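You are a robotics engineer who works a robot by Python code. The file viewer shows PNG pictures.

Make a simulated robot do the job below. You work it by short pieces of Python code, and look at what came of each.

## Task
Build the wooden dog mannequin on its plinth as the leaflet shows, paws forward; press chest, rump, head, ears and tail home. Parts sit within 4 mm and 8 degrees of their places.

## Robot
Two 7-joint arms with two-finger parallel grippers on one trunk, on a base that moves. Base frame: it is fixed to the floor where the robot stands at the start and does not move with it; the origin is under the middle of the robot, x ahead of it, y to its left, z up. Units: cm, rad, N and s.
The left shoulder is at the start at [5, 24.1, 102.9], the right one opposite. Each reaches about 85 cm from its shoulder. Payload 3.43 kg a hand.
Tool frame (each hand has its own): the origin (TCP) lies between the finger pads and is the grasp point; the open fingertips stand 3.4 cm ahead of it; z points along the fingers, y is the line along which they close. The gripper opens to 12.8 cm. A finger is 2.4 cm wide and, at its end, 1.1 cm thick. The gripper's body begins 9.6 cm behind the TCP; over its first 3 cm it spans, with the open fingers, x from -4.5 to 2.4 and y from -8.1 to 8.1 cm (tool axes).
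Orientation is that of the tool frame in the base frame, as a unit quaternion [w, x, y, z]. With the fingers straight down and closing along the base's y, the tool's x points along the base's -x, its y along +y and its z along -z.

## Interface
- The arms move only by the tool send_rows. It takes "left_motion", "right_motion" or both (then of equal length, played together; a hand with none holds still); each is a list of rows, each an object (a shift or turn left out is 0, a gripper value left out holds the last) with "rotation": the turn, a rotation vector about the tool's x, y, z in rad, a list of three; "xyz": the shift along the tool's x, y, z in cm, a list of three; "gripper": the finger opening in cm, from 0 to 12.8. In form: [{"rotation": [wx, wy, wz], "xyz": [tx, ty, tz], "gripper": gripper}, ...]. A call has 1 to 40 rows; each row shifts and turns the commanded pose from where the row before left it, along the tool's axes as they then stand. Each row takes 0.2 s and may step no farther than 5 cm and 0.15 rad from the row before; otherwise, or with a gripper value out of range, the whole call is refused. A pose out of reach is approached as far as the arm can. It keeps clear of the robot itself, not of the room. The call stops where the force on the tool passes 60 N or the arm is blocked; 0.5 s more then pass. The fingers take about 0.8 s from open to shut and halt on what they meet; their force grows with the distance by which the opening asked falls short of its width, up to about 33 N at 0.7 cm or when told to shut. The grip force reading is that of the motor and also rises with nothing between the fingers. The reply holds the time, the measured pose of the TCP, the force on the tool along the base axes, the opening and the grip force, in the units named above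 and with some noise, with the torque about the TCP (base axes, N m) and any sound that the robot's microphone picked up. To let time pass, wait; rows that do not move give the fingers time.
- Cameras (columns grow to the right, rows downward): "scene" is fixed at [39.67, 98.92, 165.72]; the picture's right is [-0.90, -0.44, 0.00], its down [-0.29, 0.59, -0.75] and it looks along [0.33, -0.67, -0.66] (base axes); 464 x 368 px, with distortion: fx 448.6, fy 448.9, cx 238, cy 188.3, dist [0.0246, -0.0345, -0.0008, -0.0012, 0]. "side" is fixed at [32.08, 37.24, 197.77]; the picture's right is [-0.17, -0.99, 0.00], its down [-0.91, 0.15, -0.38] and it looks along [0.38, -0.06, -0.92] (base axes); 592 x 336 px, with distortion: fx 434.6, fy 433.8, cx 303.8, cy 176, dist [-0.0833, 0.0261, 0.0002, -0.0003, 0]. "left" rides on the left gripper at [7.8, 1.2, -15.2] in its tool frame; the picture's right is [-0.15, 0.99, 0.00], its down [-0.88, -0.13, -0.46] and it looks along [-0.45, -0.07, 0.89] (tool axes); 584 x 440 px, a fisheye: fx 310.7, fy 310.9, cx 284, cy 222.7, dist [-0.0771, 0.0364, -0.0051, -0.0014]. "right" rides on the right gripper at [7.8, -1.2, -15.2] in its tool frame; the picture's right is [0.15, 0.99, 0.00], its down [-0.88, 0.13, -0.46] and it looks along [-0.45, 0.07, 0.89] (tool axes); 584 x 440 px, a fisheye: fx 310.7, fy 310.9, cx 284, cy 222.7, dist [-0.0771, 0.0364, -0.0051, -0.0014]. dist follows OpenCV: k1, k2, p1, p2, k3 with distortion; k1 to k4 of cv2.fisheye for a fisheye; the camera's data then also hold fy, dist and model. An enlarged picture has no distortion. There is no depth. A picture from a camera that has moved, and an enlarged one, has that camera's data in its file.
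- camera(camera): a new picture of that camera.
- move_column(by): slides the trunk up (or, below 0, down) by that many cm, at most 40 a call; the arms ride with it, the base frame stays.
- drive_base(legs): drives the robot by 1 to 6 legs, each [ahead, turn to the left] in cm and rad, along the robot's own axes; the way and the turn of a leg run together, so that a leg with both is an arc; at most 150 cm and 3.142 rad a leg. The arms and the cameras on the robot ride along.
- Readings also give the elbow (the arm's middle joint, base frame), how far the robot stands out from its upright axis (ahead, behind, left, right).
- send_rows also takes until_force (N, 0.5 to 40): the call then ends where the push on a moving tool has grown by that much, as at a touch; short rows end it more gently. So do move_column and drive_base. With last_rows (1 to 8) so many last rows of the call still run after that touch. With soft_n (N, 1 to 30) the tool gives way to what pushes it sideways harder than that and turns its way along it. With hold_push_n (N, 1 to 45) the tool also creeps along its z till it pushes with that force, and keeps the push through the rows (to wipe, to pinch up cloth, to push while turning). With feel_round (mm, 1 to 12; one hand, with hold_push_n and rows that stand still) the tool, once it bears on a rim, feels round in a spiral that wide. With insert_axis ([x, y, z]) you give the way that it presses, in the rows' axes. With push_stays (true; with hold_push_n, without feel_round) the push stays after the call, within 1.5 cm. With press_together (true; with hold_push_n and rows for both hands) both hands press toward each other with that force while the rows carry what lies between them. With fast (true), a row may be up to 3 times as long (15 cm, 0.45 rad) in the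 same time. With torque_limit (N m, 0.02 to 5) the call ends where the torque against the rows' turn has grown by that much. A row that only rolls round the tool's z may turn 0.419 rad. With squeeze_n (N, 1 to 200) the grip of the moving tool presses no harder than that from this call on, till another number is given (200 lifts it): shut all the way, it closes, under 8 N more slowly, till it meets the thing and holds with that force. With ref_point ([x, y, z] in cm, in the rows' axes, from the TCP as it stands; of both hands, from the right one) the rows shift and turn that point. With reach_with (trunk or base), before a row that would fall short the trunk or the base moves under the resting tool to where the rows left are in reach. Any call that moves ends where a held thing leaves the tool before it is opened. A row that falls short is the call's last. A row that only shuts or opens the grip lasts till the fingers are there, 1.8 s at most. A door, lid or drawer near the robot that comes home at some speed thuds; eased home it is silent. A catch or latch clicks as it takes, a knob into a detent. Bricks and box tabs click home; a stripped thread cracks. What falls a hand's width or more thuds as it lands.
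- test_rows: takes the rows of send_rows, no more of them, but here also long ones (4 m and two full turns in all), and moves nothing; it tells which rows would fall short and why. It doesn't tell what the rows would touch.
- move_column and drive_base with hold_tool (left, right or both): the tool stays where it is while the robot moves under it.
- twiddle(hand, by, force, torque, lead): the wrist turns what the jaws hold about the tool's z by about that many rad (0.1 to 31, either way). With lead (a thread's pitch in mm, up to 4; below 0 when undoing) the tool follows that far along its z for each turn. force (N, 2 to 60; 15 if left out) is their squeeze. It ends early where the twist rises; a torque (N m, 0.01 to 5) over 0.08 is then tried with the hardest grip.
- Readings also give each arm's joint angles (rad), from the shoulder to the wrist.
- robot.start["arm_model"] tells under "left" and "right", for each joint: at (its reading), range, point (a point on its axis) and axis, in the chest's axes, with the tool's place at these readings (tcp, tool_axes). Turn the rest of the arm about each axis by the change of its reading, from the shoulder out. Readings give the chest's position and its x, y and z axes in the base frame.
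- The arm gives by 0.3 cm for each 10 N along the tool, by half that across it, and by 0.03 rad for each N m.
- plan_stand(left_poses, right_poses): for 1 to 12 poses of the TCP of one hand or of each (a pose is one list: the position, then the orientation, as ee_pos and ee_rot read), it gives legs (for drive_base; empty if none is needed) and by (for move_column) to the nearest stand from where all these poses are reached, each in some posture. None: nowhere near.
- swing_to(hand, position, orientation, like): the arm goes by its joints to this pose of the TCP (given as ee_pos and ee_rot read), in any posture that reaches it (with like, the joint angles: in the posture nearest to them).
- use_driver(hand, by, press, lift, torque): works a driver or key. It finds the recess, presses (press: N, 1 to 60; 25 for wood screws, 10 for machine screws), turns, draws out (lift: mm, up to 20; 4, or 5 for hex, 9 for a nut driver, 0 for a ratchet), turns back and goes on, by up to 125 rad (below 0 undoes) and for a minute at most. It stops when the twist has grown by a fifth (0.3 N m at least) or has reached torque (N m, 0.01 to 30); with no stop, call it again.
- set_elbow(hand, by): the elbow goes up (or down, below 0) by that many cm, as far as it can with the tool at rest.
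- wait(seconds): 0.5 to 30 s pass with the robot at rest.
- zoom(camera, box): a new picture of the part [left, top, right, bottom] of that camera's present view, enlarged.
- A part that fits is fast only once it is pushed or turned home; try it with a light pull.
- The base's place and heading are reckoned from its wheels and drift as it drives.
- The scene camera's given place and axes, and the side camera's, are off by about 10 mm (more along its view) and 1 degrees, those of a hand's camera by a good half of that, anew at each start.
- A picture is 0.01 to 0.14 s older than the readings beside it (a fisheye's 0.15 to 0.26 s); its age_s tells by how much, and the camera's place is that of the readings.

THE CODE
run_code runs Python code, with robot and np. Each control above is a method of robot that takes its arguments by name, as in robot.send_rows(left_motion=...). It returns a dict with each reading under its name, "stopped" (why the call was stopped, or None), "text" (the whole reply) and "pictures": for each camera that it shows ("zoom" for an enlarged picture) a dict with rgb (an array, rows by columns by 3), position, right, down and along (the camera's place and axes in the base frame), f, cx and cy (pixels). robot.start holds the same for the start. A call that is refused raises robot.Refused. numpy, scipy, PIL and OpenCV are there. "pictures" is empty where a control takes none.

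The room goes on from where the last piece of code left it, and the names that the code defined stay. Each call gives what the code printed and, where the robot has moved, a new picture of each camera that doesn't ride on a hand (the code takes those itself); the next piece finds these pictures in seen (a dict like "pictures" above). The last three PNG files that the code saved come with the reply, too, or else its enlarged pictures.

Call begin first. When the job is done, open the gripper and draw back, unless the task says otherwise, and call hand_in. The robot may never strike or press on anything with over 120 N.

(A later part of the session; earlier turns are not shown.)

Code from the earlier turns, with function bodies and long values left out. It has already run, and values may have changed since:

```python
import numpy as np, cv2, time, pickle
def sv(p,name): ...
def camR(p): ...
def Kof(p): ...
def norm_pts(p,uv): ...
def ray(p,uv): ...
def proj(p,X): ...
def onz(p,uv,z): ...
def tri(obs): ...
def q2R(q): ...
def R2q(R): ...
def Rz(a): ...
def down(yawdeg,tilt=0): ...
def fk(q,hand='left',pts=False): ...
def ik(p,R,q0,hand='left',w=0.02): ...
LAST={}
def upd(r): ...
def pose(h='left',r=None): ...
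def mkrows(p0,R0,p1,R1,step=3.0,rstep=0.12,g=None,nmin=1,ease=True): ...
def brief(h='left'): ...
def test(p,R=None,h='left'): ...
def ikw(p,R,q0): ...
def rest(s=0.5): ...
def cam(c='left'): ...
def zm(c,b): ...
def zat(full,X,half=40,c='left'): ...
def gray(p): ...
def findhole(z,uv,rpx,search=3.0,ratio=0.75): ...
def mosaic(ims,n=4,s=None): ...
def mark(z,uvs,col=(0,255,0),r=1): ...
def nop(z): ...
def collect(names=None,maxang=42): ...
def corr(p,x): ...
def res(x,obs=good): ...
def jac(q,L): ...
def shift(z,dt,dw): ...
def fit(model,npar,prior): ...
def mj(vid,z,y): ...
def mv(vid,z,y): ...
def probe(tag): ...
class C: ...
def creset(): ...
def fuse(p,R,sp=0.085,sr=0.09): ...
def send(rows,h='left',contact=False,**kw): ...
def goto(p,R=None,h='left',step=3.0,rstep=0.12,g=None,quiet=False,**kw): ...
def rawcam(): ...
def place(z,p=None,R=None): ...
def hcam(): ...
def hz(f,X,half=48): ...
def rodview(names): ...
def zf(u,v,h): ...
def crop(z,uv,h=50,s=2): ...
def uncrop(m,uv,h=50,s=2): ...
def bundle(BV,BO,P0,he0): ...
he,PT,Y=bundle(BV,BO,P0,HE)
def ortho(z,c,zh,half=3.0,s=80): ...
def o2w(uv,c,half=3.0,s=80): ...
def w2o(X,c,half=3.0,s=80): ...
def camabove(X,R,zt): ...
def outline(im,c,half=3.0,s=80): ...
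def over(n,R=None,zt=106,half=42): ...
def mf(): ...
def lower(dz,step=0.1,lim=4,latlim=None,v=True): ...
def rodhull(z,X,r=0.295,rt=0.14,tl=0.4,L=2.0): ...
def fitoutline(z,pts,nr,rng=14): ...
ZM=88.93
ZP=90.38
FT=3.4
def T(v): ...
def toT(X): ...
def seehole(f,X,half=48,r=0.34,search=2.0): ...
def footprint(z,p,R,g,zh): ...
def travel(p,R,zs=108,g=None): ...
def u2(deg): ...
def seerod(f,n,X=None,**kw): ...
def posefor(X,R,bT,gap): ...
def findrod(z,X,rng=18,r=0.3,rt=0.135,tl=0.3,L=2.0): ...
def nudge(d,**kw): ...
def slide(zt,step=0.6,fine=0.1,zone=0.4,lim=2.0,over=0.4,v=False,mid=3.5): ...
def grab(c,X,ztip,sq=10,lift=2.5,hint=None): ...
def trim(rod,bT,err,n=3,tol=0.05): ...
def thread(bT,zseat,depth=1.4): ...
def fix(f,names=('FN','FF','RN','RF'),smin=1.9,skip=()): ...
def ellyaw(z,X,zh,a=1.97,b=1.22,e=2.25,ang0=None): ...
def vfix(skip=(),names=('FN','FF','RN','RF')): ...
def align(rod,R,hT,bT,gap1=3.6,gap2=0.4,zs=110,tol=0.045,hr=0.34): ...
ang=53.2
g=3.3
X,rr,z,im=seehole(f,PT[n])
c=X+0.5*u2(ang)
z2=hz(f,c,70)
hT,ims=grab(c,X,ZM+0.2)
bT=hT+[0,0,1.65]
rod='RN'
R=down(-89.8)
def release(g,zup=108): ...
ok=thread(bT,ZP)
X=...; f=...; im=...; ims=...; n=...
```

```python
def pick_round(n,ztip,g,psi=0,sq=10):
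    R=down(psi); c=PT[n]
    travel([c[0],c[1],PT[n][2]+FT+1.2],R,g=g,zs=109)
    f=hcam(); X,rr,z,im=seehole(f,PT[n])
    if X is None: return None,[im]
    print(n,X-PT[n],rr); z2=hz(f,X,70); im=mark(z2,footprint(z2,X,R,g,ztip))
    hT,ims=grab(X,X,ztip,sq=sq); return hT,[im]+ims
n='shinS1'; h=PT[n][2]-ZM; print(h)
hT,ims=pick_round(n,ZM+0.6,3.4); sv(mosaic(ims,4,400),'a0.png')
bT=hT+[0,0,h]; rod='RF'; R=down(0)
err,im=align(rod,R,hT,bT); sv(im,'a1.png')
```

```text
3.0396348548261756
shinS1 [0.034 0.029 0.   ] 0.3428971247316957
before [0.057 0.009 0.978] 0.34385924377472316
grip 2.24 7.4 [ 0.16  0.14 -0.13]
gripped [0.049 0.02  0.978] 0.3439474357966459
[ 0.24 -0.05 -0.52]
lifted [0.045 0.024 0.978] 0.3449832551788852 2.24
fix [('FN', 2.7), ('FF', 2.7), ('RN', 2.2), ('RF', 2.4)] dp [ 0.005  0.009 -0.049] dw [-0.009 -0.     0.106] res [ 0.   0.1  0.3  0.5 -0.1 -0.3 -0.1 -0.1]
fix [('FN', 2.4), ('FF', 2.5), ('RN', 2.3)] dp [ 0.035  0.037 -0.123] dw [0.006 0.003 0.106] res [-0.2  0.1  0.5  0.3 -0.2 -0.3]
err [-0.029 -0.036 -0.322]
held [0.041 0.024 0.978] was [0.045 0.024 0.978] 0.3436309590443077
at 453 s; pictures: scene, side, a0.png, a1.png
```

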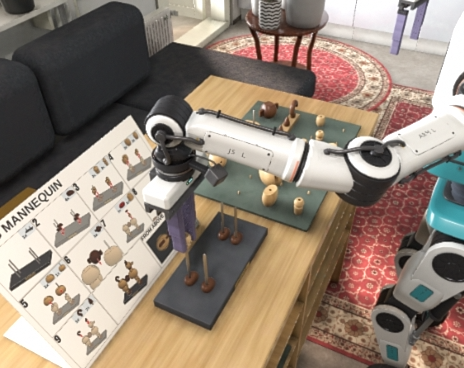

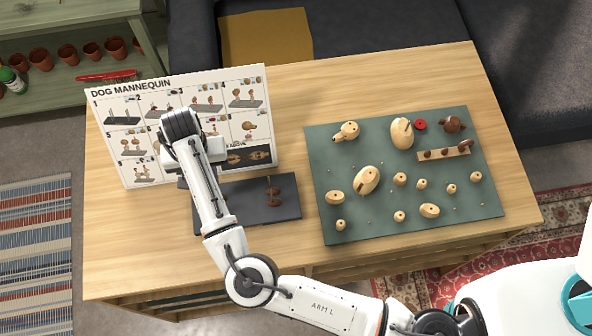

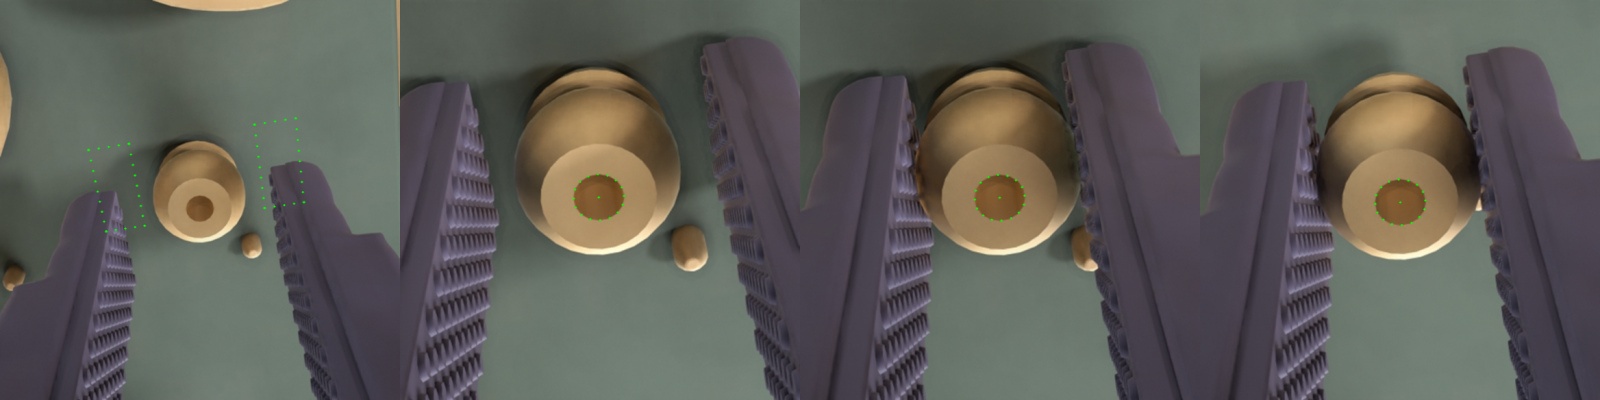

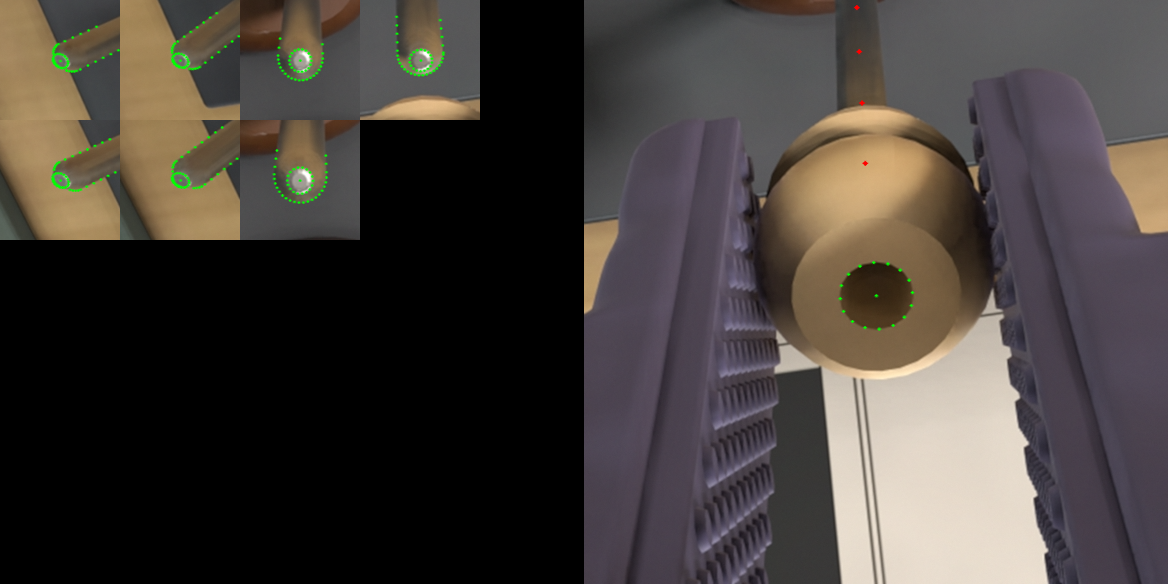

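```python
ok=thread(bT,ZP+1.65)
if ok:
    release(3.4,108)
    n='shinS2'; h=PT[n][2]-ZM; print(h)
    hT,ims=pick_round(n,ZM+0.6,3.4); sv(mosaic(ims,4,400),'a0.png')
    bT=hT+[0,0,h]; rod='RN'; R=down(0)
    err,im=align(rod,R,hT,bT); sv(im,'a1.png')
```

```text
entered, max F [0.41 0.41 0.65]
slide True end [73.888 52.328 95.847  0.28   0.2    4.06 ] target 96.05 max lat 0.5 max Fz before 1.8
released 3.36 [-0.17 -0.02  0.66]
3.0239318130666106
shinS2 [ 0.129 -0.018  0.   ] 0.34537441091127796
before [ 0.026 -0.036  0.999] 0.34545055454360973
grip 2.24 9.3 [-0.06 -0.03  0.29]
gripped [0.056 0.018 1.   ] 0.34487445500169356
[-0.05 -0.33 -0.15]
lifted [0.052 0.024 1.   ] 0.34521649568177715 2.24
fix [('FN', 2.7), ('FF', 2.5), ('RN', 2.6)] dp [-0.068 -0.049 -0.109] dw [-0.01   0.013  0.035] res [ 0.1 -0.1  0.1  0.3 -0.2 -0.2]
fix [('FN', 2.5), ('FF', 2.3)] dp [-0.021  0.051 -0.092] dw [ 0.017  0.006 -0.006] res [ 0.3  0.1 -0.3 -0.1]
err [-0.046 -0.1   -0.403]
fix [('FN', 2.5), ('FF', 2.3), ('RF', 1.9)] dp [ 0.043  0.037 -0.166] dw [0.011 0.002 0.024] res [-0.1 -0.2  0.3  0.3 -0.1 -0.1]
err [-0.083 -0.026 -0.329]
fix [('FN', 2.5), ('FF', 2.4)] dp [-0.041  0.09  -0.076] dw [ 0.02   0.009 -0.   ] res [ 0.1 -0.1 -0.   0. ]
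err [ 0.051 -0.064 -0.418]
held [0.045 0.024 1.   ] was [0.052 0.024 1.   ] 0.34498173978787605
at 517 s; pictures: scene, side, a0.png, a1.png
```

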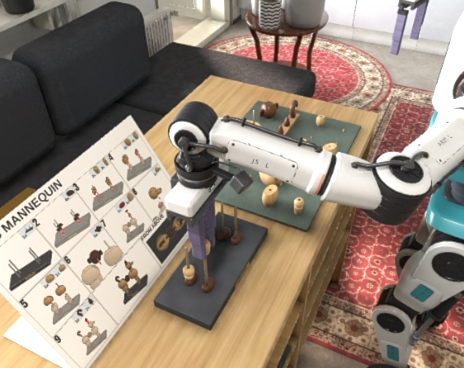

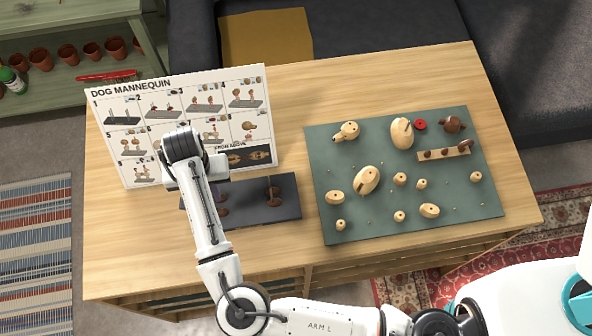

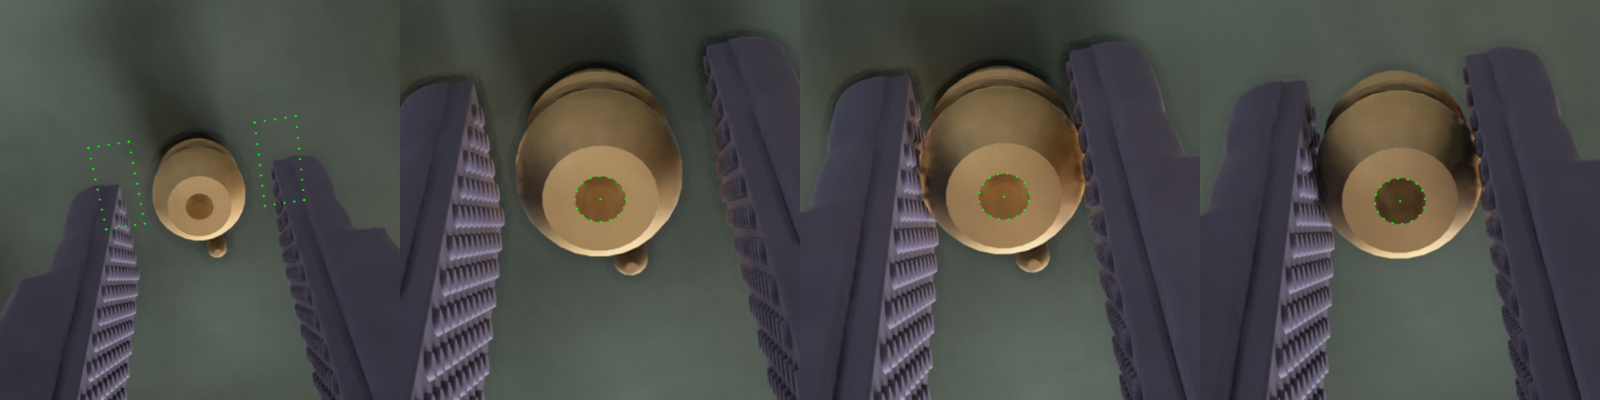

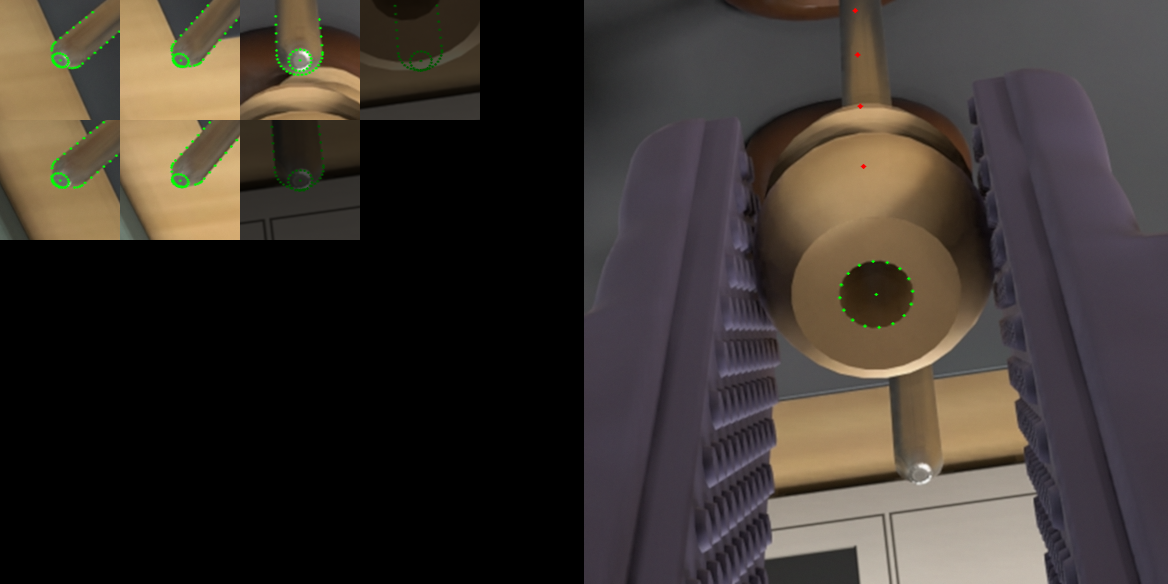

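```python
fix.__defaults__=(('FN','FF','RN','RF'),1.75,())
ok=thread(bT,ZP+1.65)
if ok:
    release(3.4,108)
    n='shinL1'; h=PT[n][2]-ZM; print(h)
    hT,ims=pick_round(n,ZM+1.2,3.4); sv(mosaic(ims,4,400),'a0.png')
    bT=hT+[0,0,h]; rod='FF'; R=down(0)
    err,im=align(rod,R,hT,bT); sv(im,'a1.png')
```

```text
entered, max F [0.25 0.33 0.61]
slide True end [69.927 52.326 95.98   0.19   0.2    2.32 ] target 96.05 max lat 0.95 max Fz before 0.38
released 3.45 [ 0.1  -0.13  0.08]
4.4188789657819
shinL1 [-0.021 -0.011  0.   ] 0.34446476425716205
before [-0.08   0.083  0.188] 0.34402096697907464
grip 2.23 8.1 [-0.23  0.27 -0.06]
gripped [-0.063  0.025  0.188] 0.34406856100216315
[ 0.08  0.33 -0.29]
lifted [-0.063  0.027  0.188] 0.34331719549182477 2.23
fix [('FN', 2.7), ('FF', 2.6), ('RN', 2.3), ('RF', 2.3)] dp [-0.037 -0.014  0.042] dw [-0.004  0.008  0.081] res [ 0.4  1.  -0.5 -0.4 -0.  -0.4  0.2 -0.3]
fix [('FN', 2.8), ('RN', 2.3), ('RF', 2.4)] dp [ 0.008 -0.016  0.03 ] dw [-0.022  0.016  0.099] res [-0.1  0.5  0.7  0.1 -0.5 -1.1]
err [-0.047  0.002 -0.37 ]
fix [('FN', 2.9), ('RN', 2.3), ('RF', 2.3)] dp [ 0.034 -0.028  0.039] dw [-0.019  0.011  0.07 ] res [-0.1  0.4  0.7  0.2 -0.5 -1. ]
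err [-0.045  0.012 -0.379]
fix [('FN', 2.9), ('RN', 2.3), ('RF', 2.4)] dp [0.013 0.056 0.144] dw [0.001 0.008 0.078] res [-0.1  0.4  0.6  0.1 -0.3 -0.8]
err [ 0.003 -0.08  -0.484]
held [-0.067  0.027  0.188] was [-0.063  0.027  0.188] 0.34280331234705247
at 575 s; pictures: scene, side, a0.png, a1.png
```

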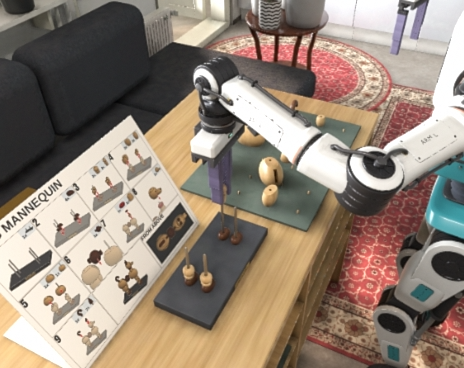

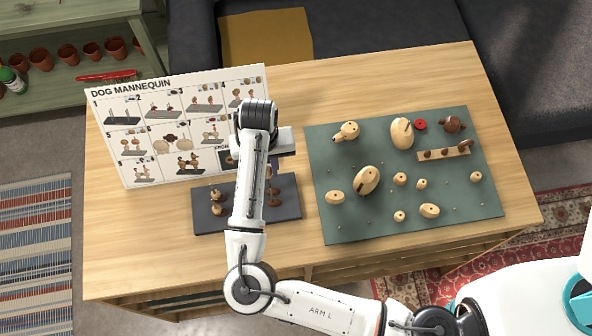

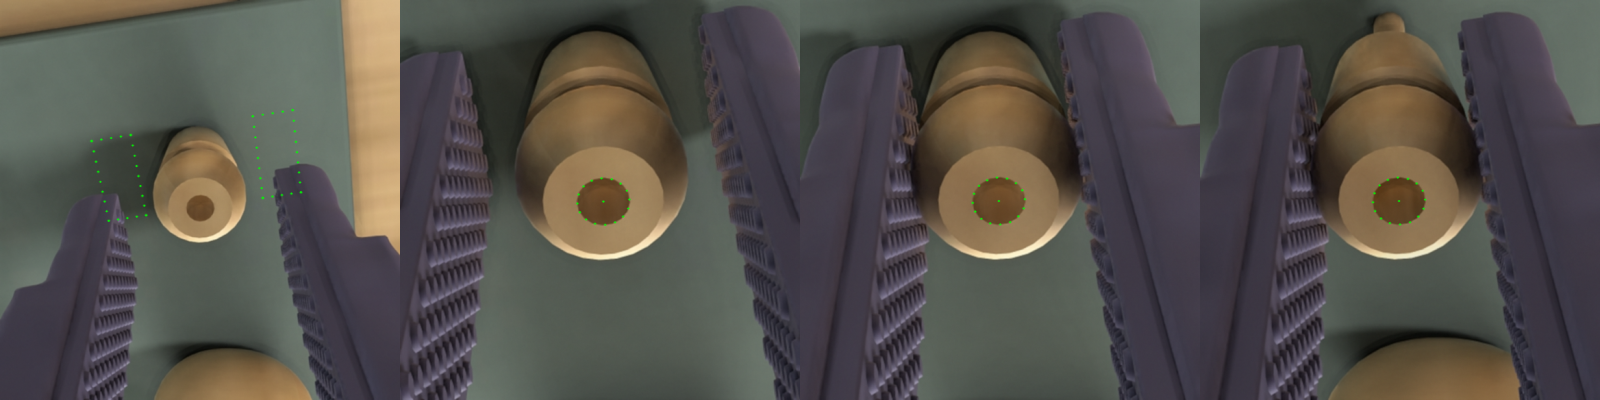

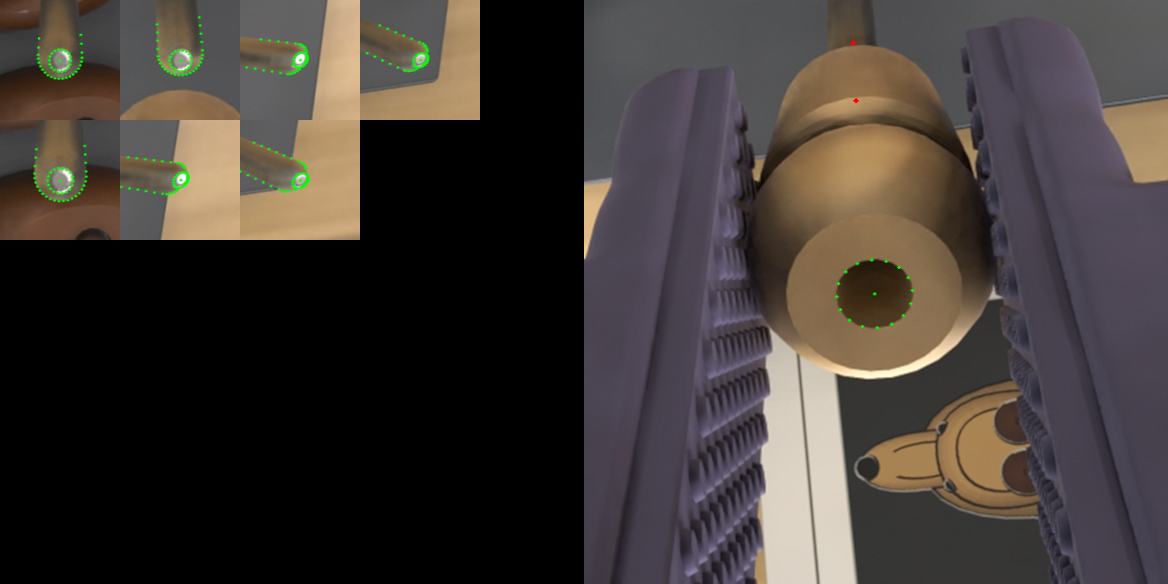

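```python
align.__defaults__=(3.6,0.4,110,0.07,0.34)
nudge([0,-0.03,0])
ok=thread(bT,ZP+1.65)
if ok:
    release(3.4,108)
    n='shinL2'; h=PT[n][2]-ZM; print(h)
    hT,ims=pick_round(n,ZM+1.2,3.4); sv(mosaic(ims,4,400),'a0.png')
    bT=hT+[0,0,h]; rod='FN'; R=down(0)
    err,im=align(rod,R,hT,bT); sv(im,'a1.png')
```

```text
entered, max F [0.3  0.44 0.37]
slide True end [73.442 38.293 96.537 -0.11   0.42   2.28 ] target 96.64 max lat 0.46 max Fz before 0.52
released 3.43 [-0.12  0.16  0.74]
4.4302668766089965
shinL2 [0.057 0.047 0.   ] 0.3432408919322774
before [-0.044  0.026  0.161] 0.34393720918757875
grip 2.23 9.8 [-0.19 -0.03 -0.32]
gripped [-0.031  0.017  0.161] 0.34364037597937475
[-0.07  0.04 -0.15]
lifted [-0.031  0.017  0.161] 0.3427986469205359 2.23
fix [('FN', 2.6), ('RN', 2.3), ('RF', 2.4)] dp [-0.101  0.028  0.052] dw [0.012 0.011 0.014] res [-0.1 -0.  -0.1  0.3  0.4 -0.3]
fix [('RN', 2.4), ('RF', 2.2)] dp [-0.057  0.013 -0.041] dw [-0.002  0.018 -0.002] res [ 0.2  0.1 -0.2 -0.2]
err [-0.028  0.01  -0.302]
held [-0.035  0.017  0.161] was [-0.031  0.017  0.161] 0.34240266779085754
at 631 s; pictures: scene, side, a0.png, a1.png
```

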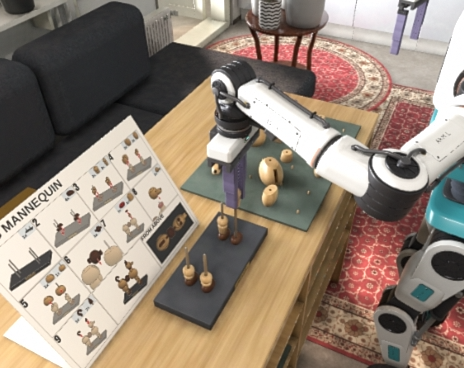

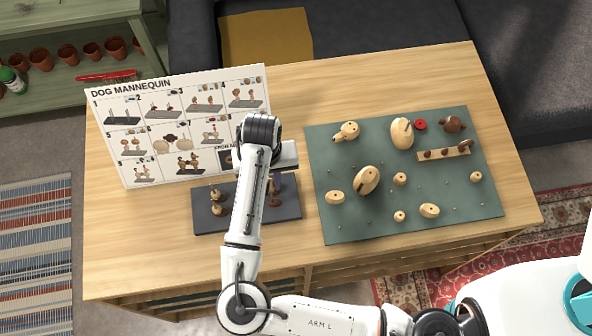

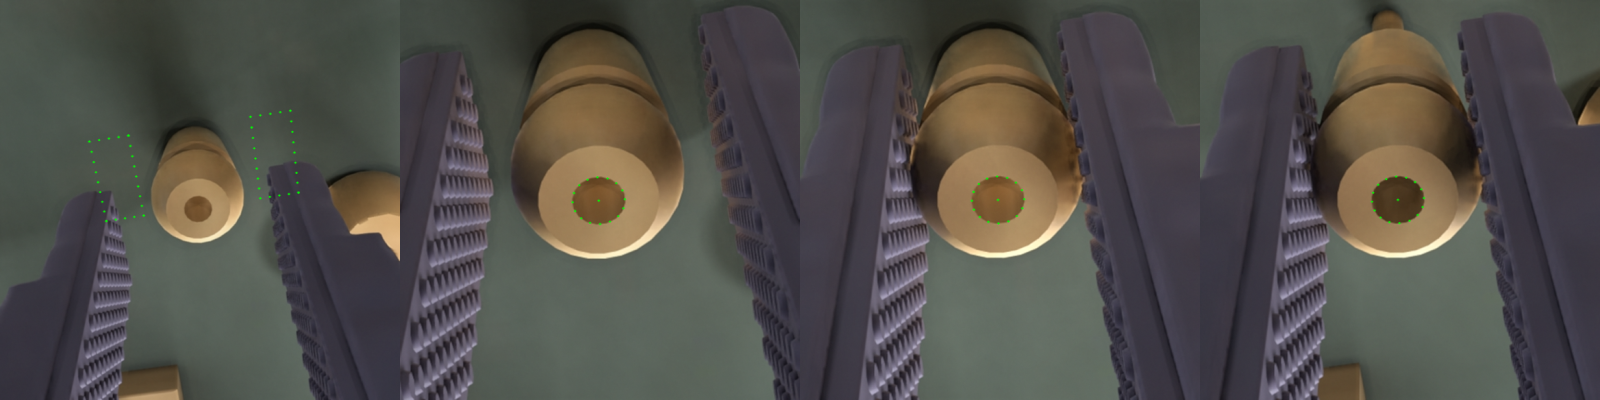

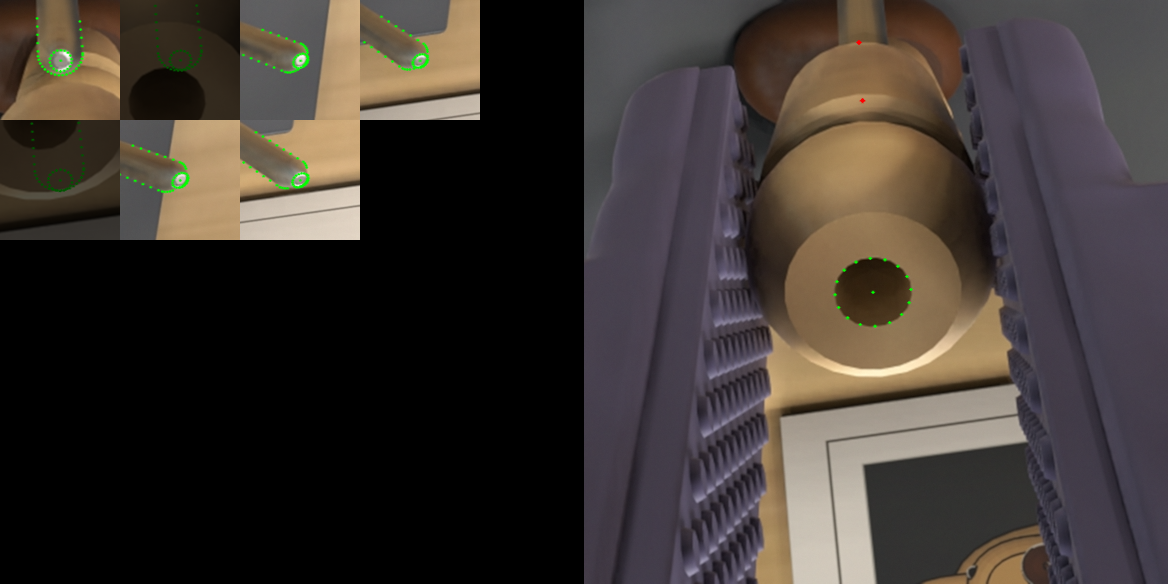

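```python
ok=thread(bT,ZP+1.65)
if ok:
    release(3.4,108)
    n='thigh1'; ang=80.2; R=down(ang-90); g=6.0; c=PT[n]
    travel([c[0],c[1],99.5],R,g=g,zs=109)
    f=hcam(); X,rr,z,im=seehole(f,PT[n]); print(X-PT[n],rr)
    z2=hz(f,X,95); sv(mosaic([im,mark(z2,footprint(z2,X,R,g,ZM+2.0))]),'a1.png')
    sc=cam('scene'); sv(zat(sc,[71.5,45,95],48,'scene'),'a0.png')
```

```text
entered, max F [0.31 0.6  0.51]
slide True end [70.281 38.287 96.421 -0.34   0.2    4.49 ] target 96.62 max lat 2.37 max Fz before 1.78
released 3.44 [0.1  0.09 0.85]
[-0.031  0.048  0.   ] 0.3418755732730924
at 672 s; pictures: scene, side, a1.png, a0.png
```

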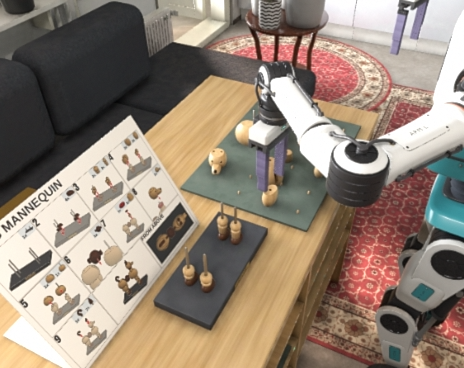

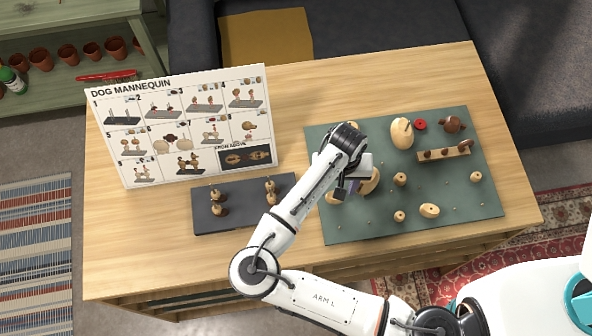

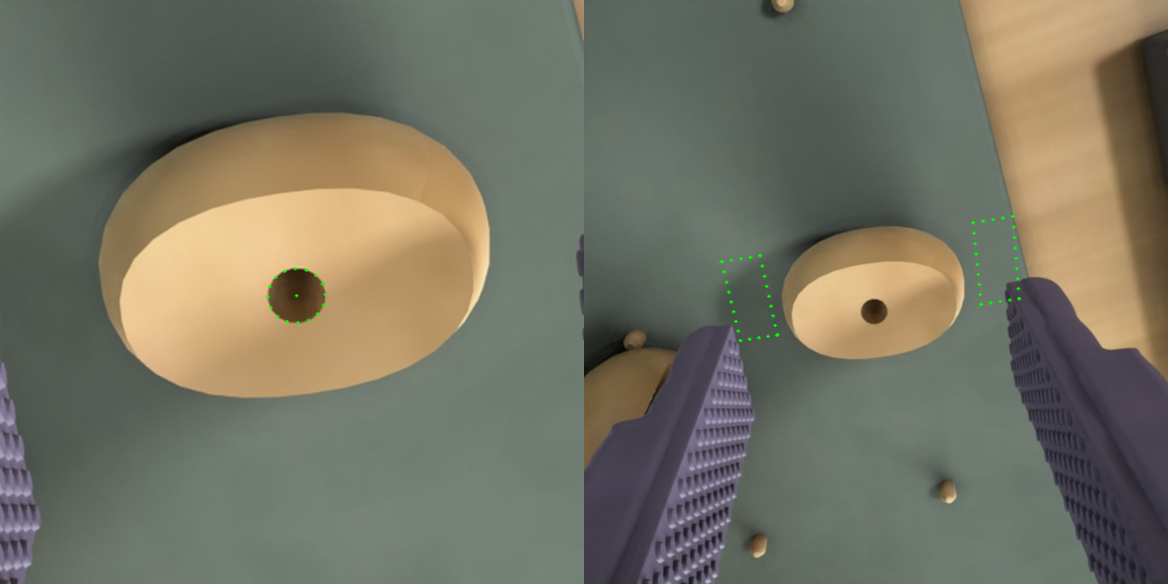

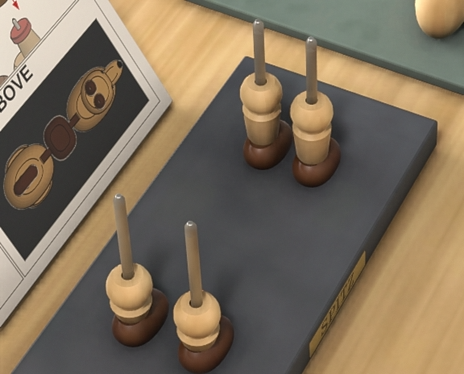

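```python
h=PT[n][2]-ZM; print(h)
hT,ims=grab(X,X,ZM+1.4,sq=12); sv(mosaic(ims,3,400),'a0.png')
bT=hT+[0,0,h]; rod='RF'; R=down(0.2)
err,im=align(rod,R,hT,bT,gap1=4.0); sv(im,'a1.png')
```

```text
4.631814855817055
before [-0.039 -0.015  0.159] 0.3433478993186217
grip 4.83 10.2 [0.17 0.12 0.08]
gripped [-0.035  0.013  0.159] 0.343100903985807
[-0.01 -0.28 -0.36]
lifted [-0.036  0.013  0.159] 0.3436609445060071 4.83
fix [('FN', 2.5), ('FF', 2.5), ('RN', 2.2), ('RF', 2.3)] dp [ 0.016  0.031 -0.171] dw [ 0.009 -0.002  0.204] res [ 0.2  0.1  0.3  0.4 -0.5 -0.6  0.2  0.1]
fix [('FN', 2.5), ('FF', 2.6), ('RN', 2.3)] dp [-0.038  0.084 -0.21 ] dw [0.007 0.005 0.186] res [ 0.4  0.5 -0.1  0.2 -0.2 -0.5]
err [ 0.059 -0.074 -0.363]
fix [('FN', 2.5), ('FF', 2.6), ('RN', 2.3)] dp [-0.027  0.049 -0.111] dw [-0.001  0.002  0.185] res [ 0.2  0.1  0.2  0.6 -0.2 -0.5]
err [ 0.013  0.006 -0.461]
held [-0.041  0.013  0.159] was [-0.036  0.013  0.159] 0.34277359798098356
at 689 s; pictures: scene, side, a0.png, a1.png
```

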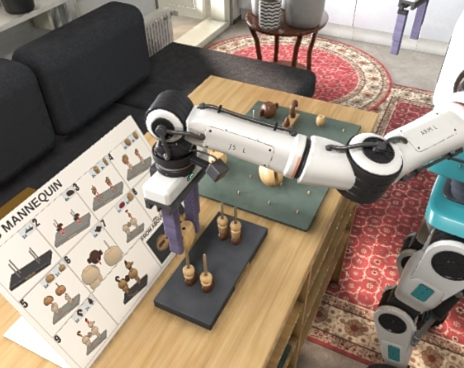

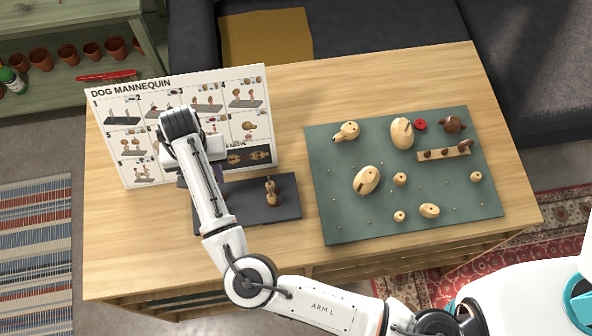

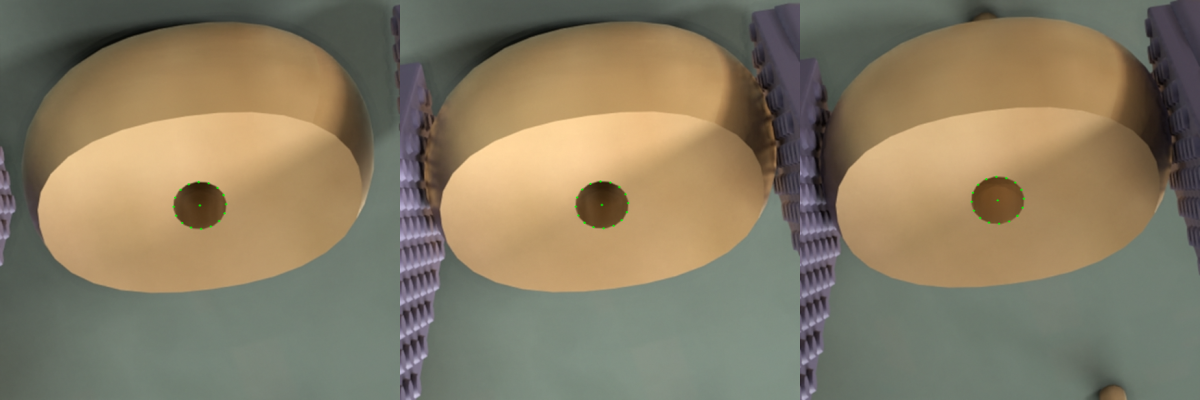

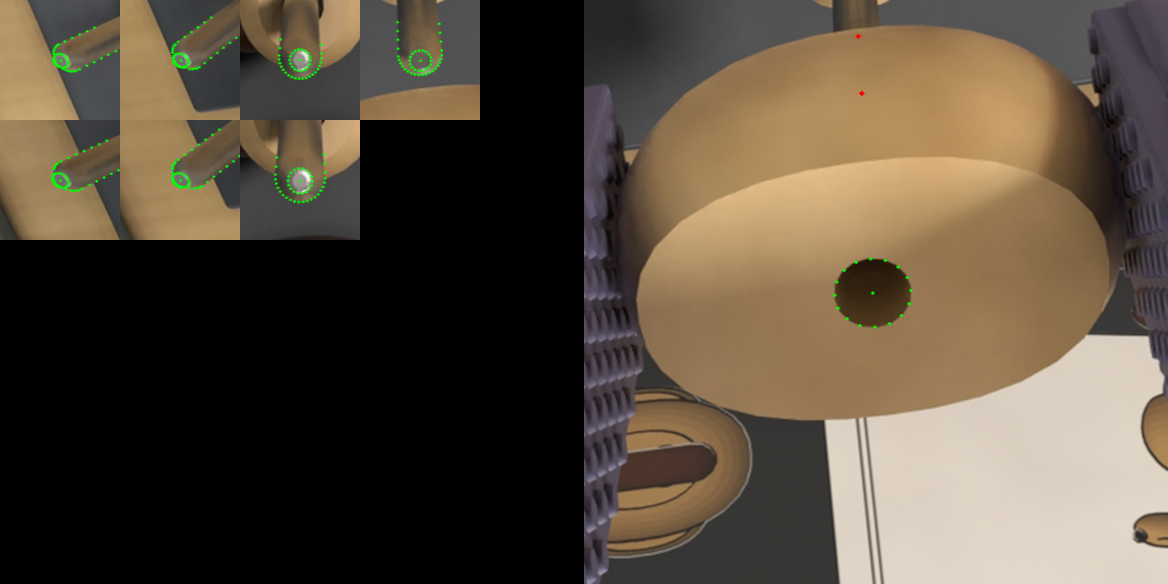

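```python
ok=thread(bT,ZP+1.65+3.0)
if ok:
    release(6.0,109)
    n='thigh2'; h=PT[n][2]-ZM; print(h); PT[n][2]=93.58; h=4.65
    hT,ims=pick_round(n,ZM+1.4,6.0,psi=59.4-90,sq=12); sv(mosaic(ims,4,400),'a0.png')
    bT=hT+[0,0,h]; rod='RN'; R=down(0.2)
    err,im=align(rod,R,hT,bT,gap1=4.0); sv(im,'a1.png')
```

```text
entered, max F [0.31 0.34 0.61]
slide True end [73.84  52.282 99.716  0.3    0.37   4.31 ] target 99.82 max lat 0.61 max Fz before 1.87
released 6.0 [0.22 0.1  0.83]
4.705822160874277
thigh2 [ 0.048 -0.007  0.   ] 0.3433365683442113
before [ 0.039 -0.007  0.192] 0.3409731578140225
grip 4.81 9.8 [-0.01  0.11 -0.2 ]
gripped [0.036 0.023 0.192] 0.3411191599446975
[ 0.01 -0.32 -0.24]
lifted [0.037 0.024 0.192] 0.34080697367525065 4.81
fix [('FN', 2.4), ('FF', 2.5), ('RN', 2.7)] dp [-0.085  0.043 -0.081] dw [ 0.002 -0.001  0.023] res [ 0.9 -0.8 -0.5  1.4 -0.2 -0.2]
fix [('FN', 2.6), ('FF', 2.4)] dp [-0.033  0.098 -0.031] dw [0.017 0.005 0.005] res [-0.1 -0.3  0.1  0.2]
err [-0.034 -0.066 -0.449]
held [0.03  0.022 0.192] was [0.037 0.024 0.192] 0.3408777982563795
at 741 s; pictures: scene, side, a0.png, a1.png
```

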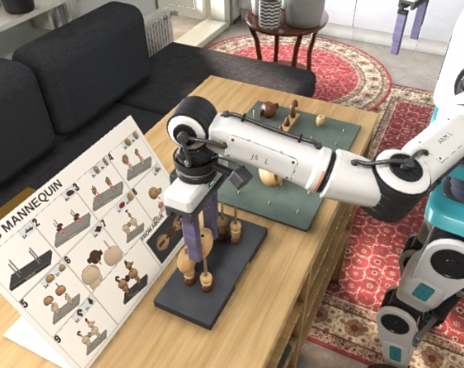

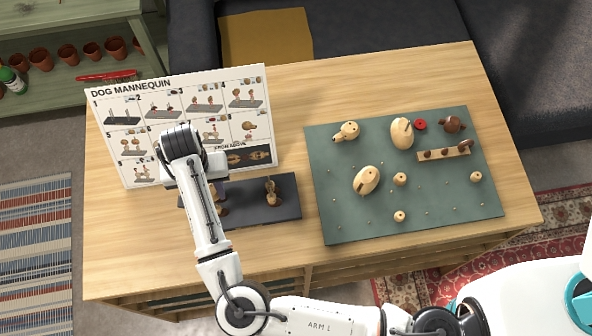

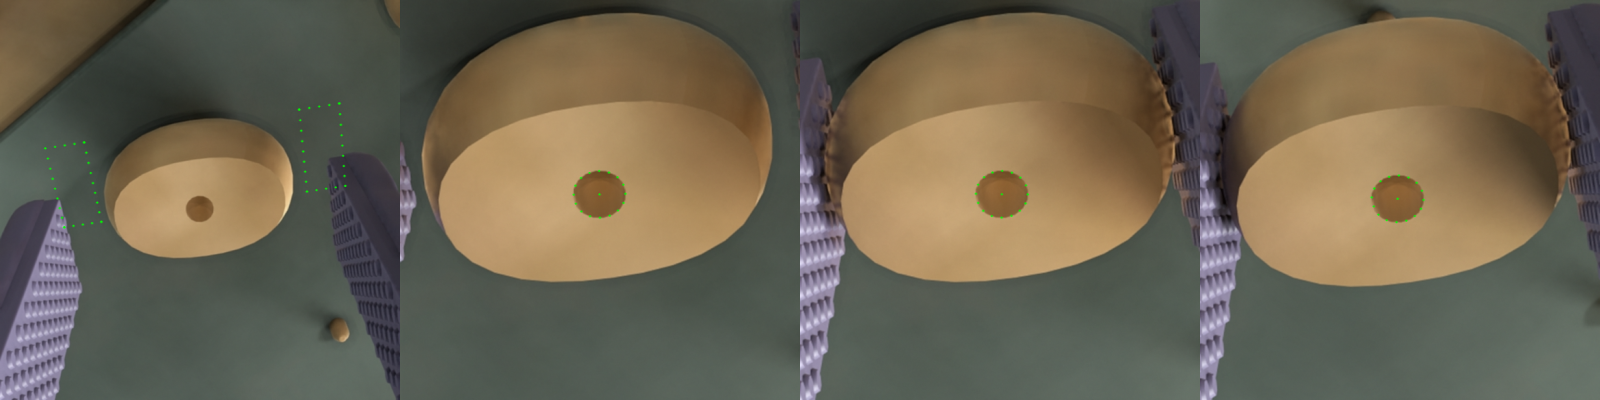

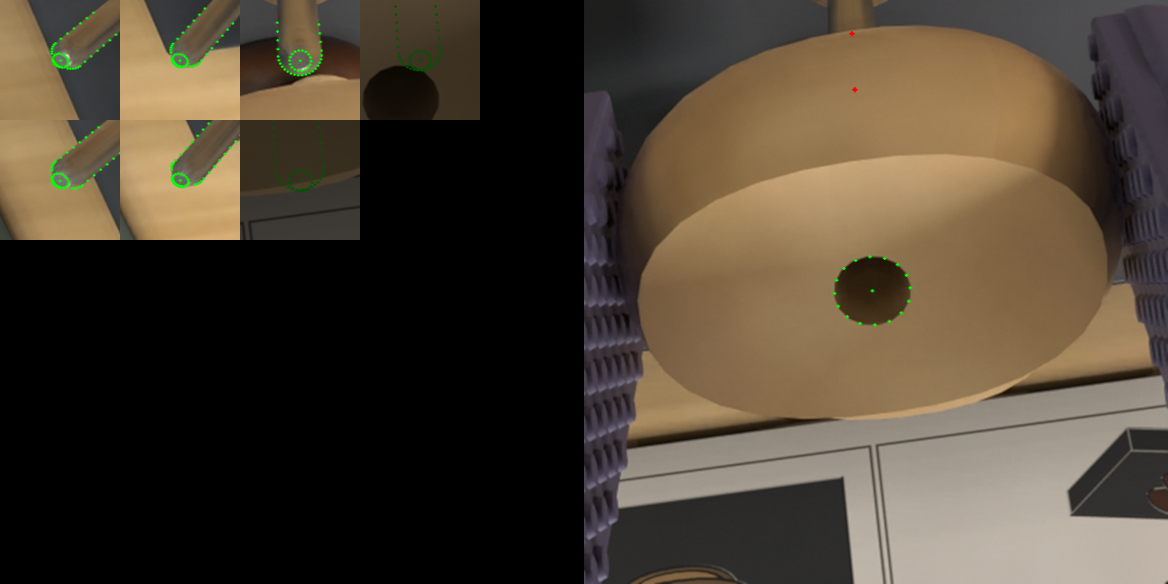

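```python
ok=thread(bT,ZP+1.65+3.0)
if ok:
    release(6.0,109); ims=[]
    goto([70,25,109],quiet=True,g=8)
    for n in ('up1','up2'):
        z=over(n,None,107); im=ortho(z,PT[n],90.8); o,cs=outline(im,PT[n]); print(n,o); ims.append(mark(im,cs[::10]))
    sv(mosaic(ims),'a0.png')
    sc=cam('scene'); sv(zat(sc,[71.5,45,96],48,'scene'),'a1.png')
```

```text
entered, max F [1.04 0.5  0.46]
slide True end [69.866 52.273 99.784  0.23   0.28   4.29 ] target 99.87 max lat 2.39 max Fz before 2.0
released 6.02 [ 0.09 -0.03  0.1 ]
up1 {'ctr': array([61.07 ,  6.681]), 'ang': np.float64(-163.77612672278335), 'l': (np.float64(-1.28), np.float64(1.48)), 't': (np.float64(-1.42), np.float64(1.31))}
up2 {'ctr': array([ 68.425, -16.738]), 'ang': np.float64(70.3364216627111), 'l': (np.float64(-1.29), np.float64(1.45)), 't': (np.float64(-1.27), np.float64(1.44))}
at 778 s; pictures: scene, side, a0.png, a1.png
```

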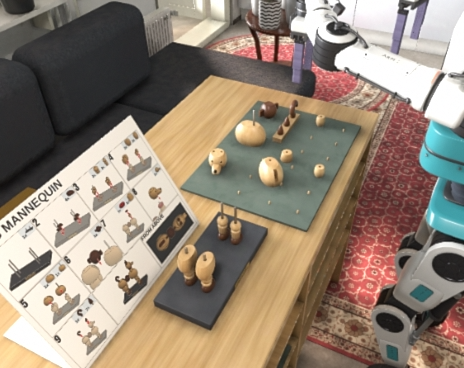

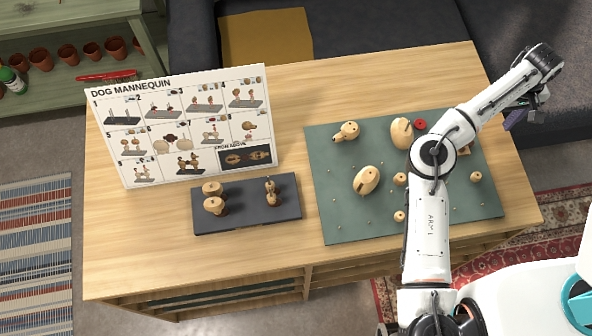

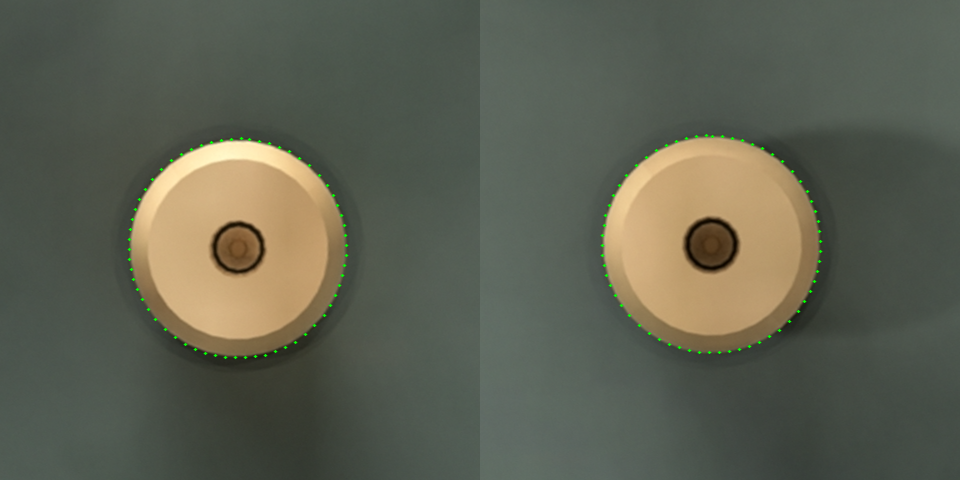

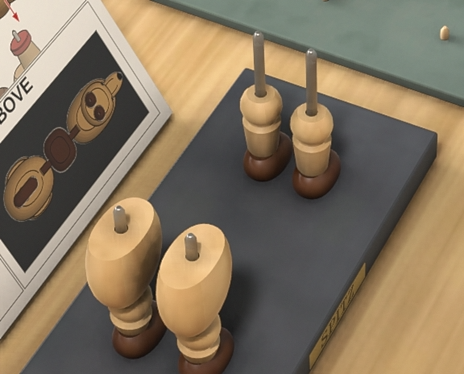

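```python
n='up2'; h=PT[n][2]-ZM; print(h)
hT,ims=pick_round(n,ZM+0.6,3.9); sv(mosaic(ims,4,400),'a0.png')
bT=hT+[0,0,h]; rod='FF'; R=down(0)
err,im=align(rod,R,hT,bT); sv(im,'a1.png')
```

```text
3.211996746218645
up2 [-0.157  0.068  0.   ] 0.344229752788029
before [-0.036  0.001  0.793] 0.345390687032426
grip 2.55 8.9 [-0.13 -0.24  0.17]
gripped [-0.037  0.02   0.793] 0.34518639198370565
[-0.14 -0.18 -0.07]
lifted [-0.036  0.021  0.793] 0.3447462065011992 2.55
fix [('FN', 2.7), ('FF', 2.4), ('RN', 2.2), ('RF', 2.0)] dp [-0.129 -0.045 -0.058] dw [-0.043  0.032  0.269] res [ 0.   0.4 -0.1  0.2  0.4 -0.  -0.4 -1.2]
fix [('FN', 2.7), ('RN', 2.0), ('RF', 2.0)] dp [-0.172 -0.109 -0.005] dw [-0.039  0.03   0.213] res [-0.1  0.5  0.2  0.  -0.1 -1.2]
err [ 0.078  0.083 -0.431]
fix [('FN', 2.8), ('RN', 2.0), ('RF', 2.0)] dp [-0.121 -0.11  -0.01 ] dw [-0.042  0.033  0.226] res [-0.1  0.5  0.5  0.1 -0.4 -1.4]
err [-0.019  0.034 -0.426]
held [-0.041  0.02   0.793] was [-0.036  0.021  0.793] 0.3441607317924024
at 801 s; pictures: scene, side, a0.png, a1.png
```

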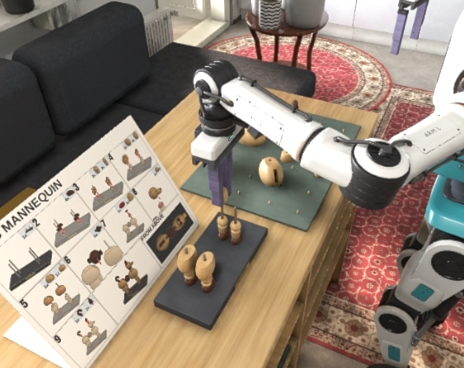

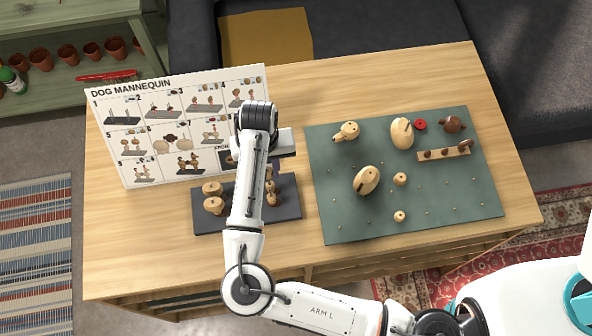

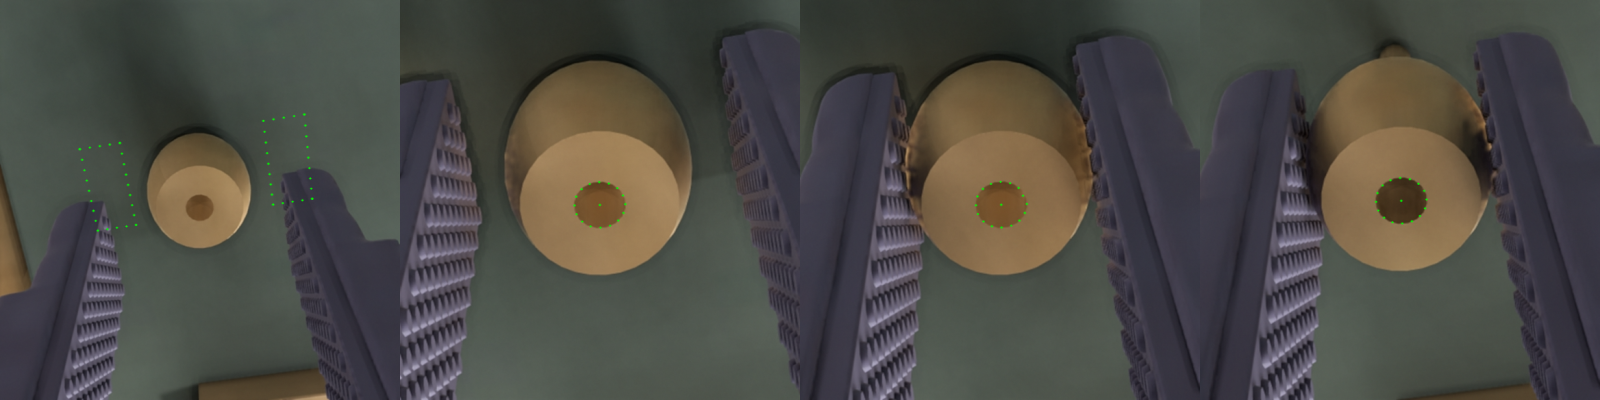

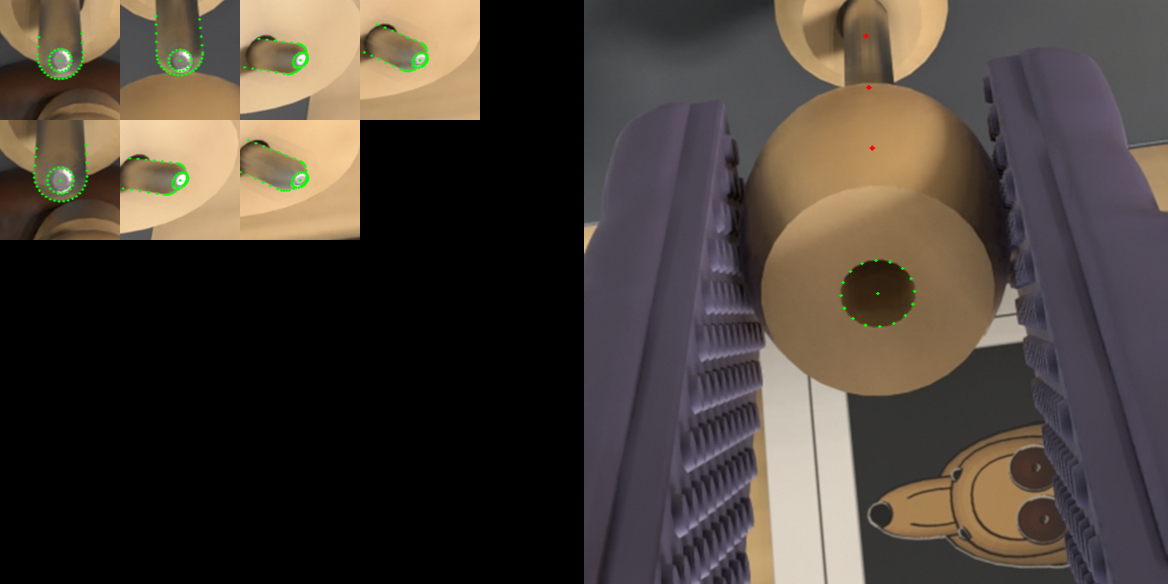

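```python
ok=thread(bT,ZP+1.65+4.38)
if ok:
    release(3.9,109)
    n='up1'; h=PT[n][2]-ZM; print(h)
    hT,ims=pick_round(n,ZM+0.6,3.9); sv(mosaic(ims,4,400),'a0.png')
    bT=hT+[0,0,h]; rod='FN'; R=down(0)
    err,im=align(rod,R,hT,bT); sv(im,'a1.png')
```

```text
entered, max F [0.89 0.67 0.32]
slide True end [ 73.613  38.411 100.315   0.08    0.33    2.25 ] target 100.42 max lat 1.07 max Fz before 1.06
released 3.86 [ 0.02 -0.02  0.72]
3.2274716195856428
up1 [0.043 0.101 0.   ] 0.3434062830541705
before [0.051 0.051 0.771] 0.3450574251342284
grip 2.55 10.3 [-0.02  0.09 -0.06]
gripped [0.056 0.02  0.771] 0.3447130132160427
[-0.04 -0.27  0.11]
lifted [0.056 0.02  0.771] 0.34384647266206875 2.55
fix [('FN', 2.5), ('RN', 2.0), ('RF', 2.0)] dp [-0.006  0.02  -0.   ] dw [ 0.014  0.017 -0.047] res [-0.1 -0.2  0.8  1.  -0.5 -0.6]
fix [('RN', 1.9), ('RF', 1.9)] dp [ 0.038  0.027 -0.075] dw [-0.003  0.017 -0.017] res [ 0.5  0.6 -0.5 -0.6]
err [-0.026 -0.003 -0.336]
held [0.051 0.019 0.771] was [0.056 0.02  0.771] 0.34314253978788156
at 847 s; pictures: scene, side, a0.png, a1.png
```

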